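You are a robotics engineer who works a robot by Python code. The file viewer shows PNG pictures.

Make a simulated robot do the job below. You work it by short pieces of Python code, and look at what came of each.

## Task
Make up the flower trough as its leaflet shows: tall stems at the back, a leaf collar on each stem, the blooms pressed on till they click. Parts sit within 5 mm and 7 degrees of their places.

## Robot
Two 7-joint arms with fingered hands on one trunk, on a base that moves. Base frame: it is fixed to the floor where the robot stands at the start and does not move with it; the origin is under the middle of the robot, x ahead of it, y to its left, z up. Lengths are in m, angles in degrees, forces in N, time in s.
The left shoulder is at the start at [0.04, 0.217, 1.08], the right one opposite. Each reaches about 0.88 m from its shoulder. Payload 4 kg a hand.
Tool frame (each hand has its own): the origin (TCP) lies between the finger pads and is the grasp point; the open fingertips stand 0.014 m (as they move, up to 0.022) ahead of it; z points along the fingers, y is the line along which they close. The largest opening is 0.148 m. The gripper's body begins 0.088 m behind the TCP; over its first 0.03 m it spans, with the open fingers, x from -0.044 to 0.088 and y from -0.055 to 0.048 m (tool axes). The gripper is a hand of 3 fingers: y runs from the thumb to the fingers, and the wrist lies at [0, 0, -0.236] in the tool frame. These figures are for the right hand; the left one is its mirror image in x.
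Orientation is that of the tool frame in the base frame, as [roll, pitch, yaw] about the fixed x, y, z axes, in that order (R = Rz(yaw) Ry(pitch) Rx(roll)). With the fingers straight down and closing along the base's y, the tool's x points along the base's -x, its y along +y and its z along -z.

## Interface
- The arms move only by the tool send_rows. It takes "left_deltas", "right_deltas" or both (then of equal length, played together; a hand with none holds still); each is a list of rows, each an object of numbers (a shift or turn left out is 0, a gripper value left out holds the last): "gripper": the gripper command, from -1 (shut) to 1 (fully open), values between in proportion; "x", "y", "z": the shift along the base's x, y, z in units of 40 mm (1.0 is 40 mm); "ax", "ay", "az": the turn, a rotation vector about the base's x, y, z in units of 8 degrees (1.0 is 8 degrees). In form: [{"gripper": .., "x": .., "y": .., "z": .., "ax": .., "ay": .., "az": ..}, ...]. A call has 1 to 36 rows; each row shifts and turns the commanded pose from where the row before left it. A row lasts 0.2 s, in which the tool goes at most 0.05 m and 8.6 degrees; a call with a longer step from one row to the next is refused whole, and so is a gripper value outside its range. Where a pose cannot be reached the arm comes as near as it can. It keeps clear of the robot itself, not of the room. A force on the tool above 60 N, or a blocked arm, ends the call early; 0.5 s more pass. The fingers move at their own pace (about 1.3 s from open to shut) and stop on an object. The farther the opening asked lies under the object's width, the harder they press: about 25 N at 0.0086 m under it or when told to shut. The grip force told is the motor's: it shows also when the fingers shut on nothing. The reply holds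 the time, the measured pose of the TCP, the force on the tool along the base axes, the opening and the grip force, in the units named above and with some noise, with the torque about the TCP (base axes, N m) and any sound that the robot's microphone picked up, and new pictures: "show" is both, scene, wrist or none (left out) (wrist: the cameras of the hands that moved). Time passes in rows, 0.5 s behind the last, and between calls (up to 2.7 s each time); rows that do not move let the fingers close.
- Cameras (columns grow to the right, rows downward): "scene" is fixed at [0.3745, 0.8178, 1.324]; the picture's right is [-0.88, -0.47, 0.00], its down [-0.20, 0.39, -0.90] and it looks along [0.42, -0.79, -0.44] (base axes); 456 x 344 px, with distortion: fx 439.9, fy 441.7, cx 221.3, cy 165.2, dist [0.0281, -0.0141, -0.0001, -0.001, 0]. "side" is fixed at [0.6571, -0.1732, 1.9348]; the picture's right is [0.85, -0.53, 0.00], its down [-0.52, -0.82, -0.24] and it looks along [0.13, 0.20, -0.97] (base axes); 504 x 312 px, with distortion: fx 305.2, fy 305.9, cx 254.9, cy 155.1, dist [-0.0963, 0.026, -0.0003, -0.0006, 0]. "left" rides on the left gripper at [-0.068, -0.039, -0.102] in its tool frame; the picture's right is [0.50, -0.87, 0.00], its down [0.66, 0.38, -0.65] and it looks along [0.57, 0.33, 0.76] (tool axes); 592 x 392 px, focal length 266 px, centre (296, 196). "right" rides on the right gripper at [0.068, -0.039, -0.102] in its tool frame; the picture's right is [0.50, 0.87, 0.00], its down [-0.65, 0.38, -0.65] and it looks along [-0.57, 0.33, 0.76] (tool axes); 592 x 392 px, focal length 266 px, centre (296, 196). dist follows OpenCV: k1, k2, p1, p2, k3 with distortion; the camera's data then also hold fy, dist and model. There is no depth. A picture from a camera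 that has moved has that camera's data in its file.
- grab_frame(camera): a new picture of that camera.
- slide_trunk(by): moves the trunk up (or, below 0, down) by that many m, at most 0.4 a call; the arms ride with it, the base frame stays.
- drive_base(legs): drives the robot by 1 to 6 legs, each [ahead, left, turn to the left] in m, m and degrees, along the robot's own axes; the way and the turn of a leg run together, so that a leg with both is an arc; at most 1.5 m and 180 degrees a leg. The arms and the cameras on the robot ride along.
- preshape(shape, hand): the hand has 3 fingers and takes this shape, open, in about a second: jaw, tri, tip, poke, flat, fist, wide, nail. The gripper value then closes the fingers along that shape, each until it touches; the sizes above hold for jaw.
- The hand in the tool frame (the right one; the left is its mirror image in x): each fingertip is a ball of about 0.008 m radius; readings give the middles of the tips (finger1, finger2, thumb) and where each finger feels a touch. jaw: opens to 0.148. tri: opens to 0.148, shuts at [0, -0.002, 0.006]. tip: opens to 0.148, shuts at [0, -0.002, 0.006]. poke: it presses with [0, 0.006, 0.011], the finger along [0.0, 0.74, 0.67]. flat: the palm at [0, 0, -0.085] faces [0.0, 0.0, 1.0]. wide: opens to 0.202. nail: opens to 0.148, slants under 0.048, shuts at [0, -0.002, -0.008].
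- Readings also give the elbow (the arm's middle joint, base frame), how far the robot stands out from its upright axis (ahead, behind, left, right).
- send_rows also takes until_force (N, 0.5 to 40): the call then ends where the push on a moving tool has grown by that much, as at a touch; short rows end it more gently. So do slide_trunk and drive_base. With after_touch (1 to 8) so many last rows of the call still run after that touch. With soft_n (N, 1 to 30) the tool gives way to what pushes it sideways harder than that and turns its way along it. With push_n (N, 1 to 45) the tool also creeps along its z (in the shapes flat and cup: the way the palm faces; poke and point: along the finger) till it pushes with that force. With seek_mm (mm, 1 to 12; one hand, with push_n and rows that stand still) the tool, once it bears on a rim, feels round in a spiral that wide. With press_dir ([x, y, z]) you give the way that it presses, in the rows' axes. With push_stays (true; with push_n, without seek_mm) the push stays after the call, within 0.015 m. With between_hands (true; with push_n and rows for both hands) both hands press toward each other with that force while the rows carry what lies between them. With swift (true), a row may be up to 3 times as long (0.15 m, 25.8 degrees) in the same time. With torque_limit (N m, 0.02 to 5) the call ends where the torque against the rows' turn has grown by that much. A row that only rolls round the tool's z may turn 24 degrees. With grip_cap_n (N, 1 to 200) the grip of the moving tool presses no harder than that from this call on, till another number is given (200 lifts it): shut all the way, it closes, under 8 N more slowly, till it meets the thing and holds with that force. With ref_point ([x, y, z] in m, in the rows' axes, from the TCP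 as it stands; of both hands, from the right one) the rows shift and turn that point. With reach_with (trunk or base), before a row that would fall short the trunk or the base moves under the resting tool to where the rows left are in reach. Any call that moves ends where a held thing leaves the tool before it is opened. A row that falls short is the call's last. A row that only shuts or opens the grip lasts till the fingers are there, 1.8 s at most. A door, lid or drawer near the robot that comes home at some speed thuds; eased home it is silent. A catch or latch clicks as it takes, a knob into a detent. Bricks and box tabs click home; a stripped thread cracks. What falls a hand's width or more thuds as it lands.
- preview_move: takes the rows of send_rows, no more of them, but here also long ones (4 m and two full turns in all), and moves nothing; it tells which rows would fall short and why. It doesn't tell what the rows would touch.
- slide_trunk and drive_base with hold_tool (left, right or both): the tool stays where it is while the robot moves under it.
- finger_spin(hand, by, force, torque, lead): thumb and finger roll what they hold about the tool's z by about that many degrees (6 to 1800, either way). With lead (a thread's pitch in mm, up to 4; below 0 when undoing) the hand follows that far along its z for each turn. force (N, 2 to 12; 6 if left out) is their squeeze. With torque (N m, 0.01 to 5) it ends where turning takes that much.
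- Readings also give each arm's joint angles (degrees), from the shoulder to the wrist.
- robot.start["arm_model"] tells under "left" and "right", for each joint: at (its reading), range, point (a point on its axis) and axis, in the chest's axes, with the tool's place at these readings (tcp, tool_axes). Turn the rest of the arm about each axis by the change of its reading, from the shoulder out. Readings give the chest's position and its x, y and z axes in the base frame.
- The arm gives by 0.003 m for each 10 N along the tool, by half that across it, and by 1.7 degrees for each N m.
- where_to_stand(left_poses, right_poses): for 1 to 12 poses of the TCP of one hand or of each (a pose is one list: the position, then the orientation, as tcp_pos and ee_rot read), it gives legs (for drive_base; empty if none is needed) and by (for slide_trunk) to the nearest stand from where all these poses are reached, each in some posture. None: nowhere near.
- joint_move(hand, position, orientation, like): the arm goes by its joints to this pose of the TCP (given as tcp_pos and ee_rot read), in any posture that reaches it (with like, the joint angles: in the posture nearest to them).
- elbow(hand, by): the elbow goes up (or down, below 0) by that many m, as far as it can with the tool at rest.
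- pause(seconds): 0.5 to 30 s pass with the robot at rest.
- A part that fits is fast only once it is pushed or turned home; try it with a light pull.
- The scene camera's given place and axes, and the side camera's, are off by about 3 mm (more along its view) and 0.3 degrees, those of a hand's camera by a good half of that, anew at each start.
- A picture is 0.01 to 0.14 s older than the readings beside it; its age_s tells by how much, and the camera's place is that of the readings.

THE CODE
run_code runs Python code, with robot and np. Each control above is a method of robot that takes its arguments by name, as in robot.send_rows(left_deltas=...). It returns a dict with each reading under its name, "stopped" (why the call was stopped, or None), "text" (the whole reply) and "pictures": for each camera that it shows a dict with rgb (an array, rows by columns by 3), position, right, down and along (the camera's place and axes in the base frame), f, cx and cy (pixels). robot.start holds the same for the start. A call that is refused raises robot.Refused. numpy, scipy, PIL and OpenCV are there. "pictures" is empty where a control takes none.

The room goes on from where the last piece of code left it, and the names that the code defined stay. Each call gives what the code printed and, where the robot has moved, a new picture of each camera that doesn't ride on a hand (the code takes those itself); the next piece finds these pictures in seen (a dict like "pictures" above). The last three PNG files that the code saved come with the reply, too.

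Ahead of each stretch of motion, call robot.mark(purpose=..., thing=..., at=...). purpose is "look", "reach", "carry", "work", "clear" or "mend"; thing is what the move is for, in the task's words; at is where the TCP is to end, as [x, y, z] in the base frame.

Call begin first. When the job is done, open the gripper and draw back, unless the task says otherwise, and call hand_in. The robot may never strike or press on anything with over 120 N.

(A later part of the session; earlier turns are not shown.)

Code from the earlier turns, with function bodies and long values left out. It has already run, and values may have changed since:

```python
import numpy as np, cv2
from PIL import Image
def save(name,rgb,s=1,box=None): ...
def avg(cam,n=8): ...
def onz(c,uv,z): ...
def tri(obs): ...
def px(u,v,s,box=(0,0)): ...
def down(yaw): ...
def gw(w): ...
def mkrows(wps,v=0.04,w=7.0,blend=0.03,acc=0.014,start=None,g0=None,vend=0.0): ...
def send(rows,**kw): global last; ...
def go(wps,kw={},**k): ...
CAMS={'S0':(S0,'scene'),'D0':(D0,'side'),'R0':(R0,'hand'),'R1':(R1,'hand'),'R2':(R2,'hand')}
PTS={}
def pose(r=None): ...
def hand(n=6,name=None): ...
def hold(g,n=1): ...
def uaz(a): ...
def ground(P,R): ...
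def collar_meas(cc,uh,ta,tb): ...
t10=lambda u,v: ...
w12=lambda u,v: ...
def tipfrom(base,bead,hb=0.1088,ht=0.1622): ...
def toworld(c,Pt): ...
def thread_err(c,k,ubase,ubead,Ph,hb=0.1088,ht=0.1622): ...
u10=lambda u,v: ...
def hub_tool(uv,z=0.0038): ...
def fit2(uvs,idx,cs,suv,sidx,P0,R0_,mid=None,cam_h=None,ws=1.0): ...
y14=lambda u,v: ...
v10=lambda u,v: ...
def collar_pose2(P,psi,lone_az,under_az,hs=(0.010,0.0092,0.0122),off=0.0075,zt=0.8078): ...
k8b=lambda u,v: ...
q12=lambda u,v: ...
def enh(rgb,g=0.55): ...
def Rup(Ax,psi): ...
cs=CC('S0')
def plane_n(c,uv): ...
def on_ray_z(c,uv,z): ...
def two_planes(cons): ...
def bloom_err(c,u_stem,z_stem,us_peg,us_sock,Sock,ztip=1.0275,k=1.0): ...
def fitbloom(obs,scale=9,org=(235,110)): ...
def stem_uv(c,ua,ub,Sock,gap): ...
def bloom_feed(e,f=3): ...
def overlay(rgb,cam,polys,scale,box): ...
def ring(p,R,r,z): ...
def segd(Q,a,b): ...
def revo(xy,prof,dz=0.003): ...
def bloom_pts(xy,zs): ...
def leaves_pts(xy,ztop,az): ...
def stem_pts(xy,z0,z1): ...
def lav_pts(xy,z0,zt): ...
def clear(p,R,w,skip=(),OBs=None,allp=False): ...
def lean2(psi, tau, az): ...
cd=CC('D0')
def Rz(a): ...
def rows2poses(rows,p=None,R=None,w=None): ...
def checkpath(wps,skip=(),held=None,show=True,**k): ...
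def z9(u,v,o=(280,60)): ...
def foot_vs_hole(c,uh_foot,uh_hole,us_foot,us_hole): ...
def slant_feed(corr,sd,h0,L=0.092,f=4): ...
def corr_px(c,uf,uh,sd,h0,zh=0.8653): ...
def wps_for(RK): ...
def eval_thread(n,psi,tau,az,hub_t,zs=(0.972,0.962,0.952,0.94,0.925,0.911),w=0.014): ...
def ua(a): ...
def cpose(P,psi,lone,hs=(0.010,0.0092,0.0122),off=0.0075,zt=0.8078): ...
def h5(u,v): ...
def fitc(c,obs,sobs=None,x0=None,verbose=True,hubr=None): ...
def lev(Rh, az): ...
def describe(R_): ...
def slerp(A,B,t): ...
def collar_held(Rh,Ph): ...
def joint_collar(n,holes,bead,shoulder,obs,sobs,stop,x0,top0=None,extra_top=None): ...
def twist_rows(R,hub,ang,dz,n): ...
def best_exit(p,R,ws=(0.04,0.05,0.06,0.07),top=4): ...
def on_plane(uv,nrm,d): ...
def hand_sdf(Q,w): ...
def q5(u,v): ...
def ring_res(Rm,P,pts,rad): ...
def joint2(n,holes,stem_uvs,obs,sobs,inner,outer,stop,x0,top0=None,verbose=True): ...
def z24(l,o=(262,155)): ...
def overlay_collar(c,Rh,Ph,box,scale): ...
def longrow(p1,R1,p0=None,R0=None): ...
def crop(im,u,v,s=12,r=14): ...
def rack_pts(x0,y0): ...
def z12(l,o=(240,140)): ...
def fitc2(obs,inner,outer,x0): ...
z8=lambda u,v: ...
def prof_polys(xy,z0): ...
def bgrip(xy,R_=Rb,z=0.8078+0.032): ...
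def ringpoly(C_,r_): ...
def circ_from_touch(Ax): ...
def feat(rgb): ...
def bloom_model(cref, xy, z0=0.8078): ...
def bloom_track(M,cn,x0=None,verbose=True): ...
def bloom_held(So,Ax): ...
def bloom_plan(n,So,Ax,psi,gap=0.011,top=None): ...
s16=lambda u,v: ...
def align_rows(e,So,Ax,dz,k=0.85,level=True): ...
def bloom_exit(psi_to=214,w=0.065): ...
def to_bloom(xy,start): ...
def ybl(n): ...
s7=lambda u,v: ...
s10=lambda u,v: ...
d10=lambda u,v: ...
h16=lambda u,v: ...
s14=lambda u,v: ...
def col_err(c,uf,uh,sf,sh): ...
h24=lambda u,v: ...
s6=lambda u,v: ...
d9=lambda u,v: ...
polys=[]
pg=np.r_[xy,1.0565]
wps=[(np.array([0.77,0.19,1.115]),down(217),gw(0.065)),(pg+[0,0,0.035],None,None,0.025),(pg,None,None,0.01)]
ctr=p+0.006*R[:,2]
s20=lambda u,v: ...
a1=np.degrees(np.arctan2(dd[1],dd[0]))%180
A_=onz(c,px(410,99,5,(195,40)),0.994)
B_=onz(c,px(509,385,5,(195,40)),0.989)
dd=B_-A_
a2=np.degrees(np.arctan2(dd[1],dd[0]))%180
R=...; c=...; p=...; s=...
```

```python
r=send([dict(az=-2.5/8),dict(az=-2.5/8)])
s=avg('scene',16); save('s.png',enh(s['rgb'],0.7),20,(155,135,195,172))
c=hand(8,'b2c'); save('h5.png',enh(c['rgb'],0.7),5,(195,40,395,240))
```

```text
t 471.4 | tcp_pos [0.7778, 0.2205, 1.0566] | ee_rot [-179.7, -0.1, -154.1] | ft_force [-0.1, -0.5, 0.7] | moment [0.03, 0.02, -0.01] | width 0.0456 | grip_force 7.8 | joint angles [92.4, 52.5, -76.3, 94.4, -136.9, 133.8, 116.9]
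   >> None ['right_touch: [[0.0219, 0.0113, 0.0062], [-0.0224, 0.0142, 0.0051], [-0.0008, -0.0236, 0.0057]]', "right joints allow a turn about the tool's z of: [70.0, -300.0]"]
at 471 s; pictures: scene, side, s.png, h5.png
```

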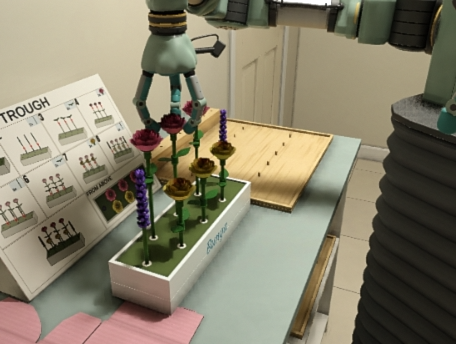

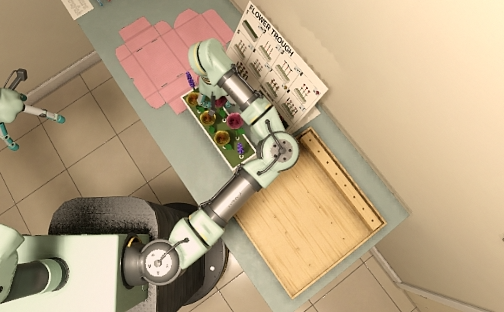

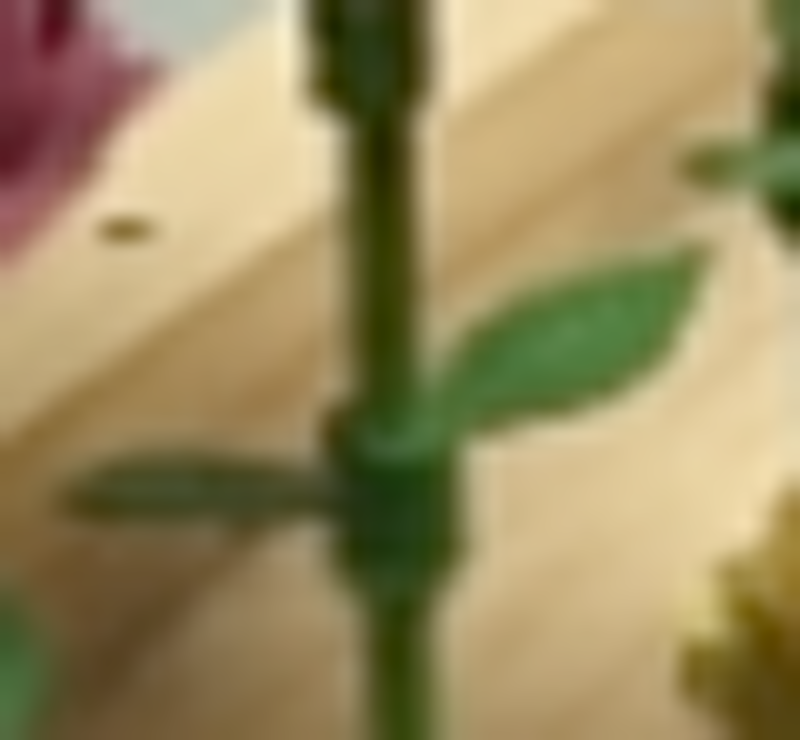

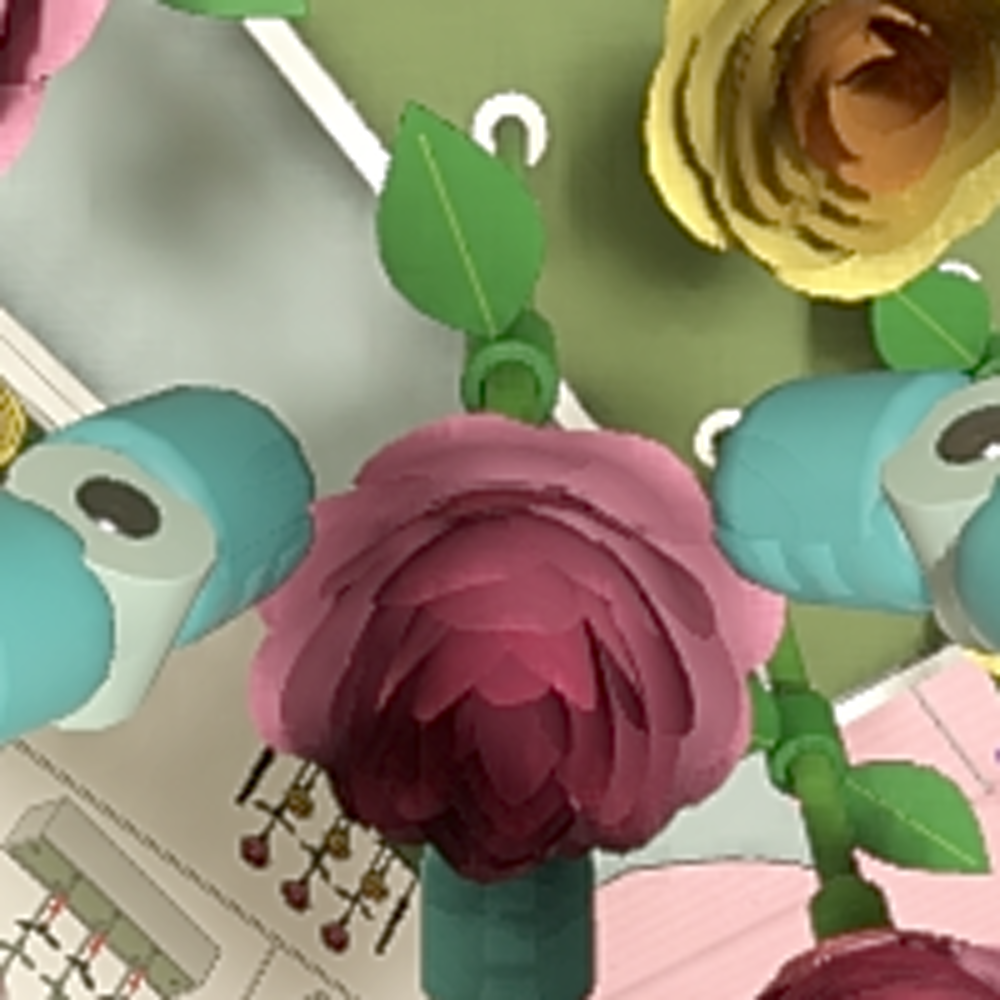

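```python
b=(195,40)
for nm,t_,h_ in (('B2',(410,101),(509,385)),('B1',(988,872),(803,762))):
    A_=onz(c,px(*t_,5,b),0.994); B_=onz(c,px(*h_,5,b),0.989); dd=B_-A_; print(nm,np.degrees(np.arctan2(dd[1],dd[0]))%180,np.linalg.norm(dd))
p,R=pose(); pe=np.array([0.775,-0.10,1.135])
ex=[(p+[0,0,0.0005],None,gw(0.063),0.004),(p+[0,0,0.03],down(209),None,0.02),(p+[-0.002,-0.012,0.06],down(212),None,0.03),(pe,down(215),gw(0.1))]
rows=hold(gw(0.063),1)+mkrows(ex,blend=0.02,g0=gw(0.063))
cl=[clear(a,b_,w) for a,b_,w in rows2poses(rows)]; print(cl[:10])
pv=robot.preview_move(right_deltas=rows)['text']; print(pv[:100])
if 'every row' in pv and min(cl)[0]>2:
    robot.mark(purpose='clear',thing='flower trough',at=pe.tolist())
    r=send(rows,grip_cap_n=15)
    s=avg('scene',24); CAMS['s_fin']=(s,'scene'); Image.fromarray(overlay(enh(s['rgb'],0.7),cs,polys,6,(105,90,265,285))).save('s.png')
    d_=avg('side',24); CAMS['d_fin']=(d_,'side'); save('d.png',enh(d_['rgb'],0.7),9,(170,65,275,180))
    c=hand(12,'fin'); save('h.png',enh(c['rgb'],0.7),5,(280,110,470,350))
```

```text
B2 73.32223073058945 0.03810678754952816
B1 114.93026257664347 0.040076538284021475
[(2.9, 'pinkB2', 'th'), (3.6, 'pinkB2', 'th'), (13.0, 'pinkB2', 'th'), (27.7, 'pinkB2', 'f2'), (38.0, 'pinkB2', 'f2'), (40.4, 'pinkB3', 'th'), (42.5, 'pinkB3', 'f2'), (44.8, 'pinkB3', 'f2'), (56.4, 'pinkB3', 'f2'), (81.1, 'pinkB3', 'f2')]
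right hand would fall short: row 12, 13, 14 (row 12: joint 6 at its end (1 is at the shoulder); shor
at 471 s; pictures: scene, side
```

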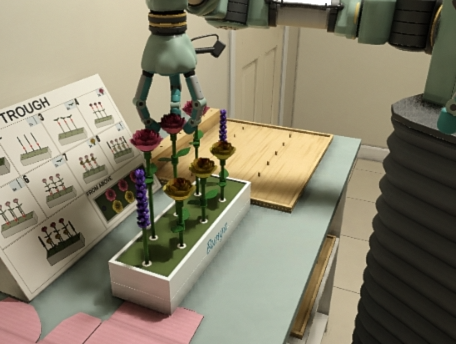

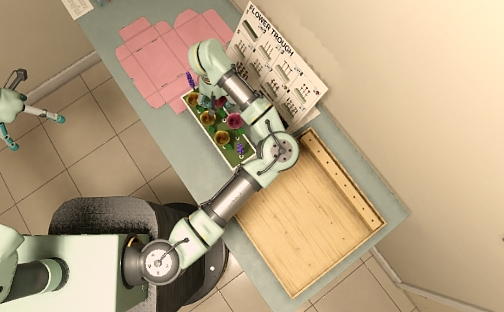

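```python
for pe in (np.array([0.785,-0.11,1.115]),np.array([0.80,-0.11,1.11])):
    ex=[(p+[0,0,0.0005],None,gw(0.064),0.004),(p+[0,0,0.03],down(209),None,0.02),(p+[-0.002,-0.012,0.056],down(212),None,0.03),(pe,down(215),gw(0.1))]
    rows=hold(gw(0.064),1)+mkrows(ex,blend=0.02,g0=gw(0.064))
    cl=[clear(a,b_,w) for a,b_,w in rows2poses(rows)]; print(cl[:10])
    pv=robot.preview_move(right_deltas=rows)['text']; print(pv[:150])
    if 'every row' in pv: break
if 'every row' in pv and min(cl)[0]>2:
    robot.mark(purpose='clear',thing='flower trough',at=pe.tolist())
    r=send(rows,grip_cap_n=15)
    s=avg('scene',24); CAMS['s_fin']=(s,'scene'); Image.fromarray(overlay(enh(s['rgb'],0.7),cs,polys,6,(105,90,265,285))).save('s.png')
    d_=avg('side',24); CAMS['d_fin']=(d_,'side'); save('d.png',enh(d_['rgb'],0.7),9,(170,65,275,180))
    c=hand(12,'fin'); save('h.png',enh(c['rgb'],0.7),5,(280,110,470,350))
```

```text
[(3.3, 'pinkB2', 'th'), (4.2, 'pinkB2', 'th'), (13.6, 'pinkB2', 'th'), (27.4, 'pinkB2', 'f2'), (33.0, 'pinkB2', 'f2'), (34.7, 'pinkB3', 'th'), (33.6, 'pinkB3', 'f2'), (34.9, 'pinkB3', 'f2'), (51.9, 'pinkB3', 'f2'), (77.8, 'pinkB3', 'f2')]
every row is in reach
right fingertips at the last pose, as now bent (base frame): [[0.755, -0.114, 1.109], [0.798, -0.082, 1.111], [0.802, -0.135, 1.
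t 475.6 | tcp_pos [0.7855, -0.1101, 1.1151] | ee_rot [179.7, 0.1, -145.2] | ft_force [0.1, 0.4, -1.1] | moment [0.02, -0.01, -0.04] | width 0.099 | grip_force 0.0 | joint angles [94.0, 101.8, -61.0, 122.8, -142.9, 161.0, 69.0]
   >> None ["right joints allow a turn about the tool's z of: [100.0, -260.0]"]
at 476 s; pictures: scene, side, s.png, d.png, h.png
```

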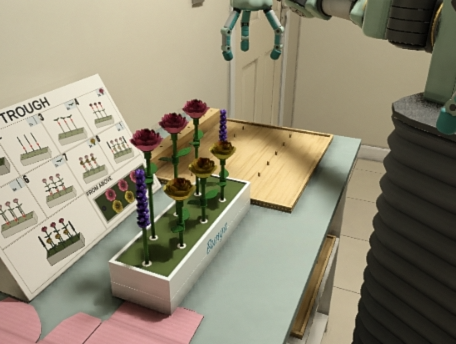

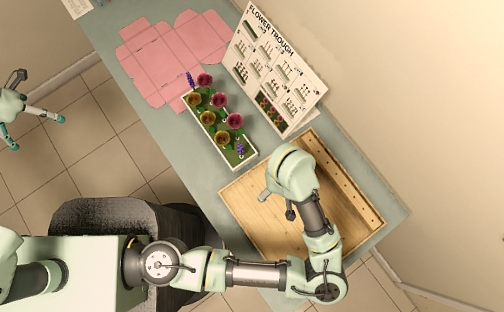

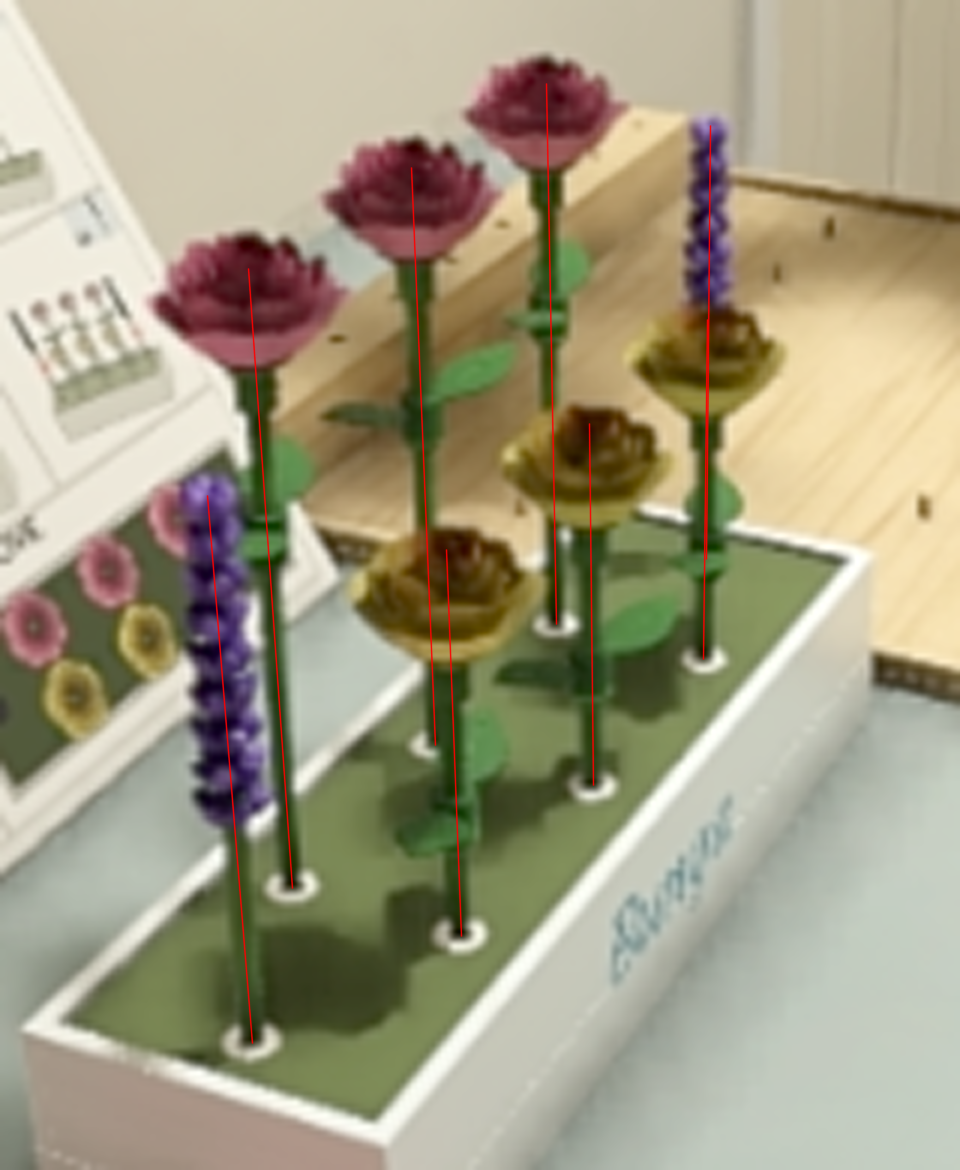

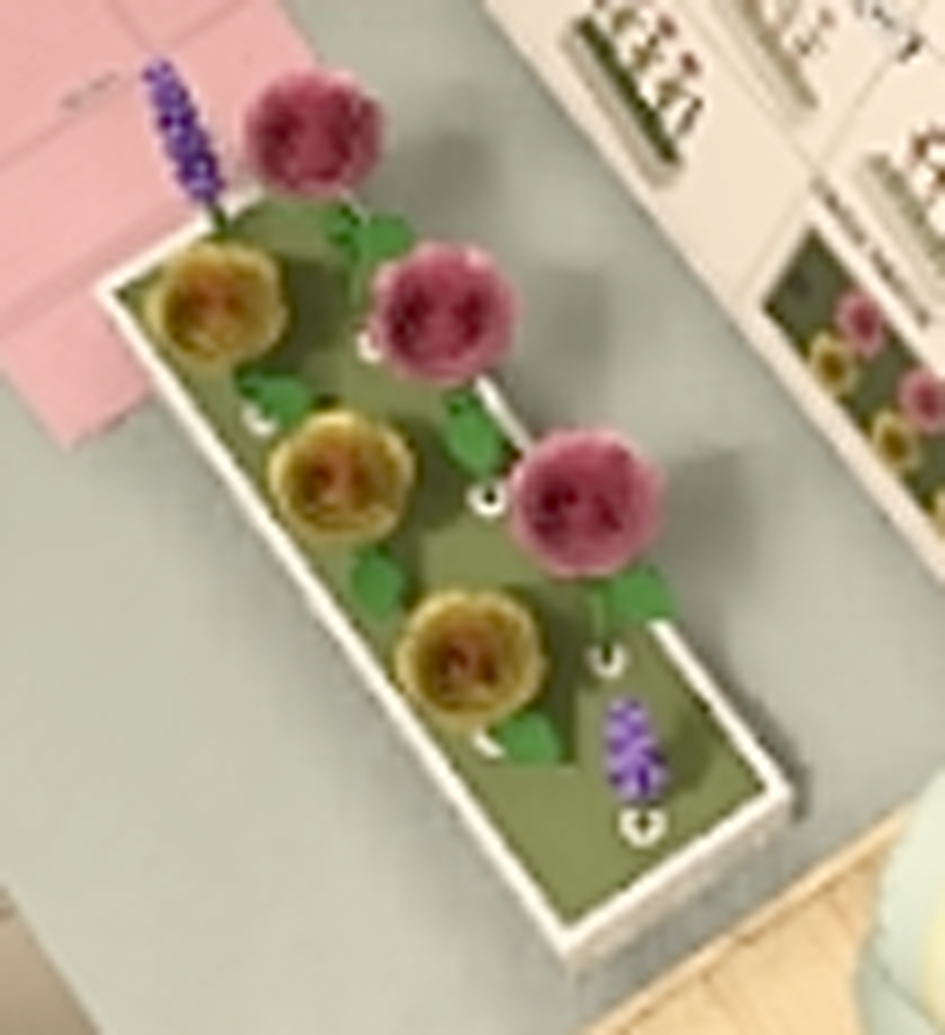

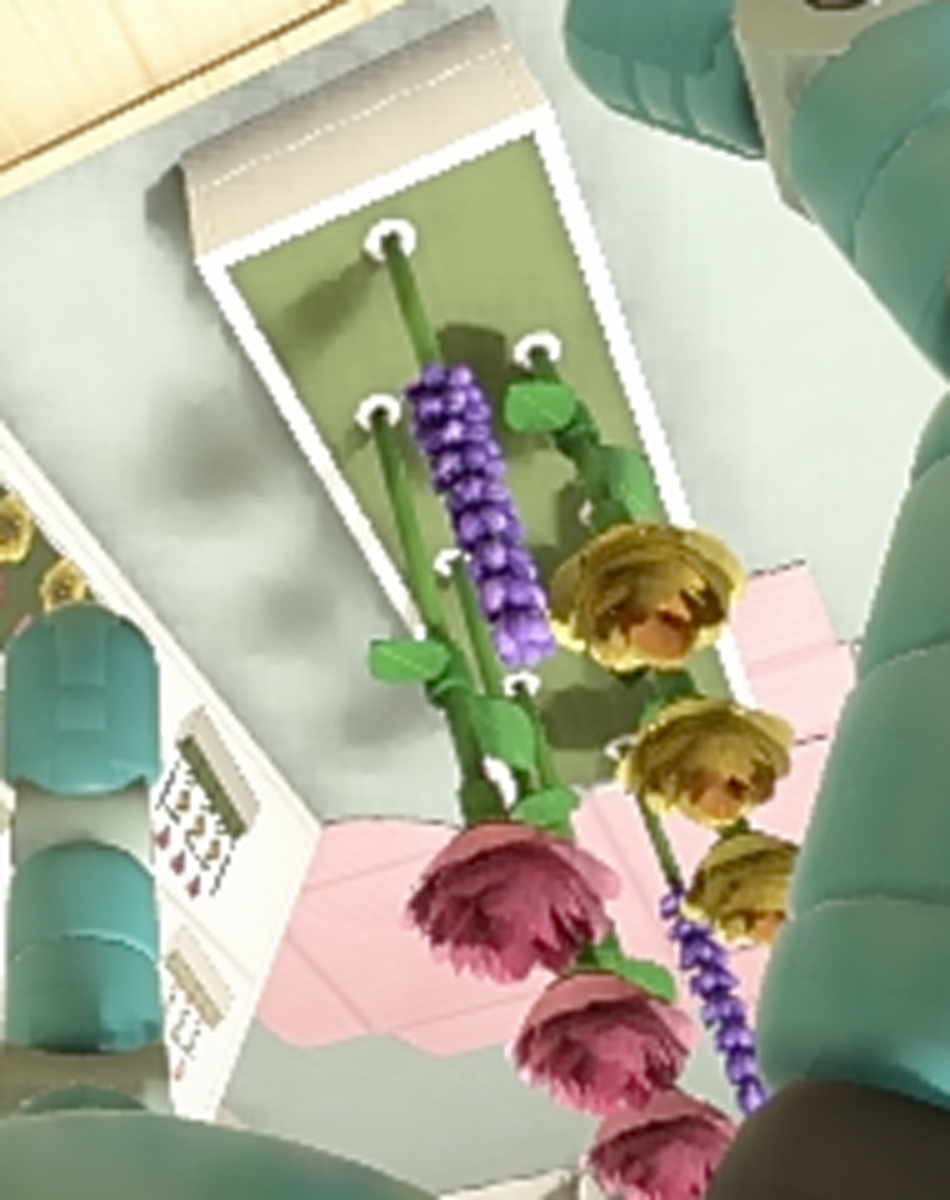

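```python
A_=onz(cs,s6(518,342),0.994); B_=onz(cs,s6(323,413),0.994); dd=B_-A_; print('B2 leaf axis',np.degrees(np.arctan2(dd[1],dd[0]))%180,np.linalg.norm(dd))
P,res=tri([(cs,s6(412,197)),(cd,d9(445,313))]); print('B2 head',P,(P[:2]-np.array(PTS['B2'][:2]))*1000)
A_=onz(c,px(369,643,5,(280,110)),0.994); B_=onz(c,px(449,690,5,(280,110)),0.989); dd=B_-A_; print('B3 leaf axis',np.degrees(np.arctan2(dd[1],dd[0]))%180,np.linalg.norm(dd))
```

```text
B2 leaf axis 71.99384052371134 0.07446564104640767
B2 head [0.7783 0.2182 1.0502] [ 0.7102 -1.1568]
B3 leaf axis 110.39646962994492 0.03730360909059809
at 476 s; pictures: none, as the robot has not moved
```

Request:
hand_in()

```text
Handed in.
```

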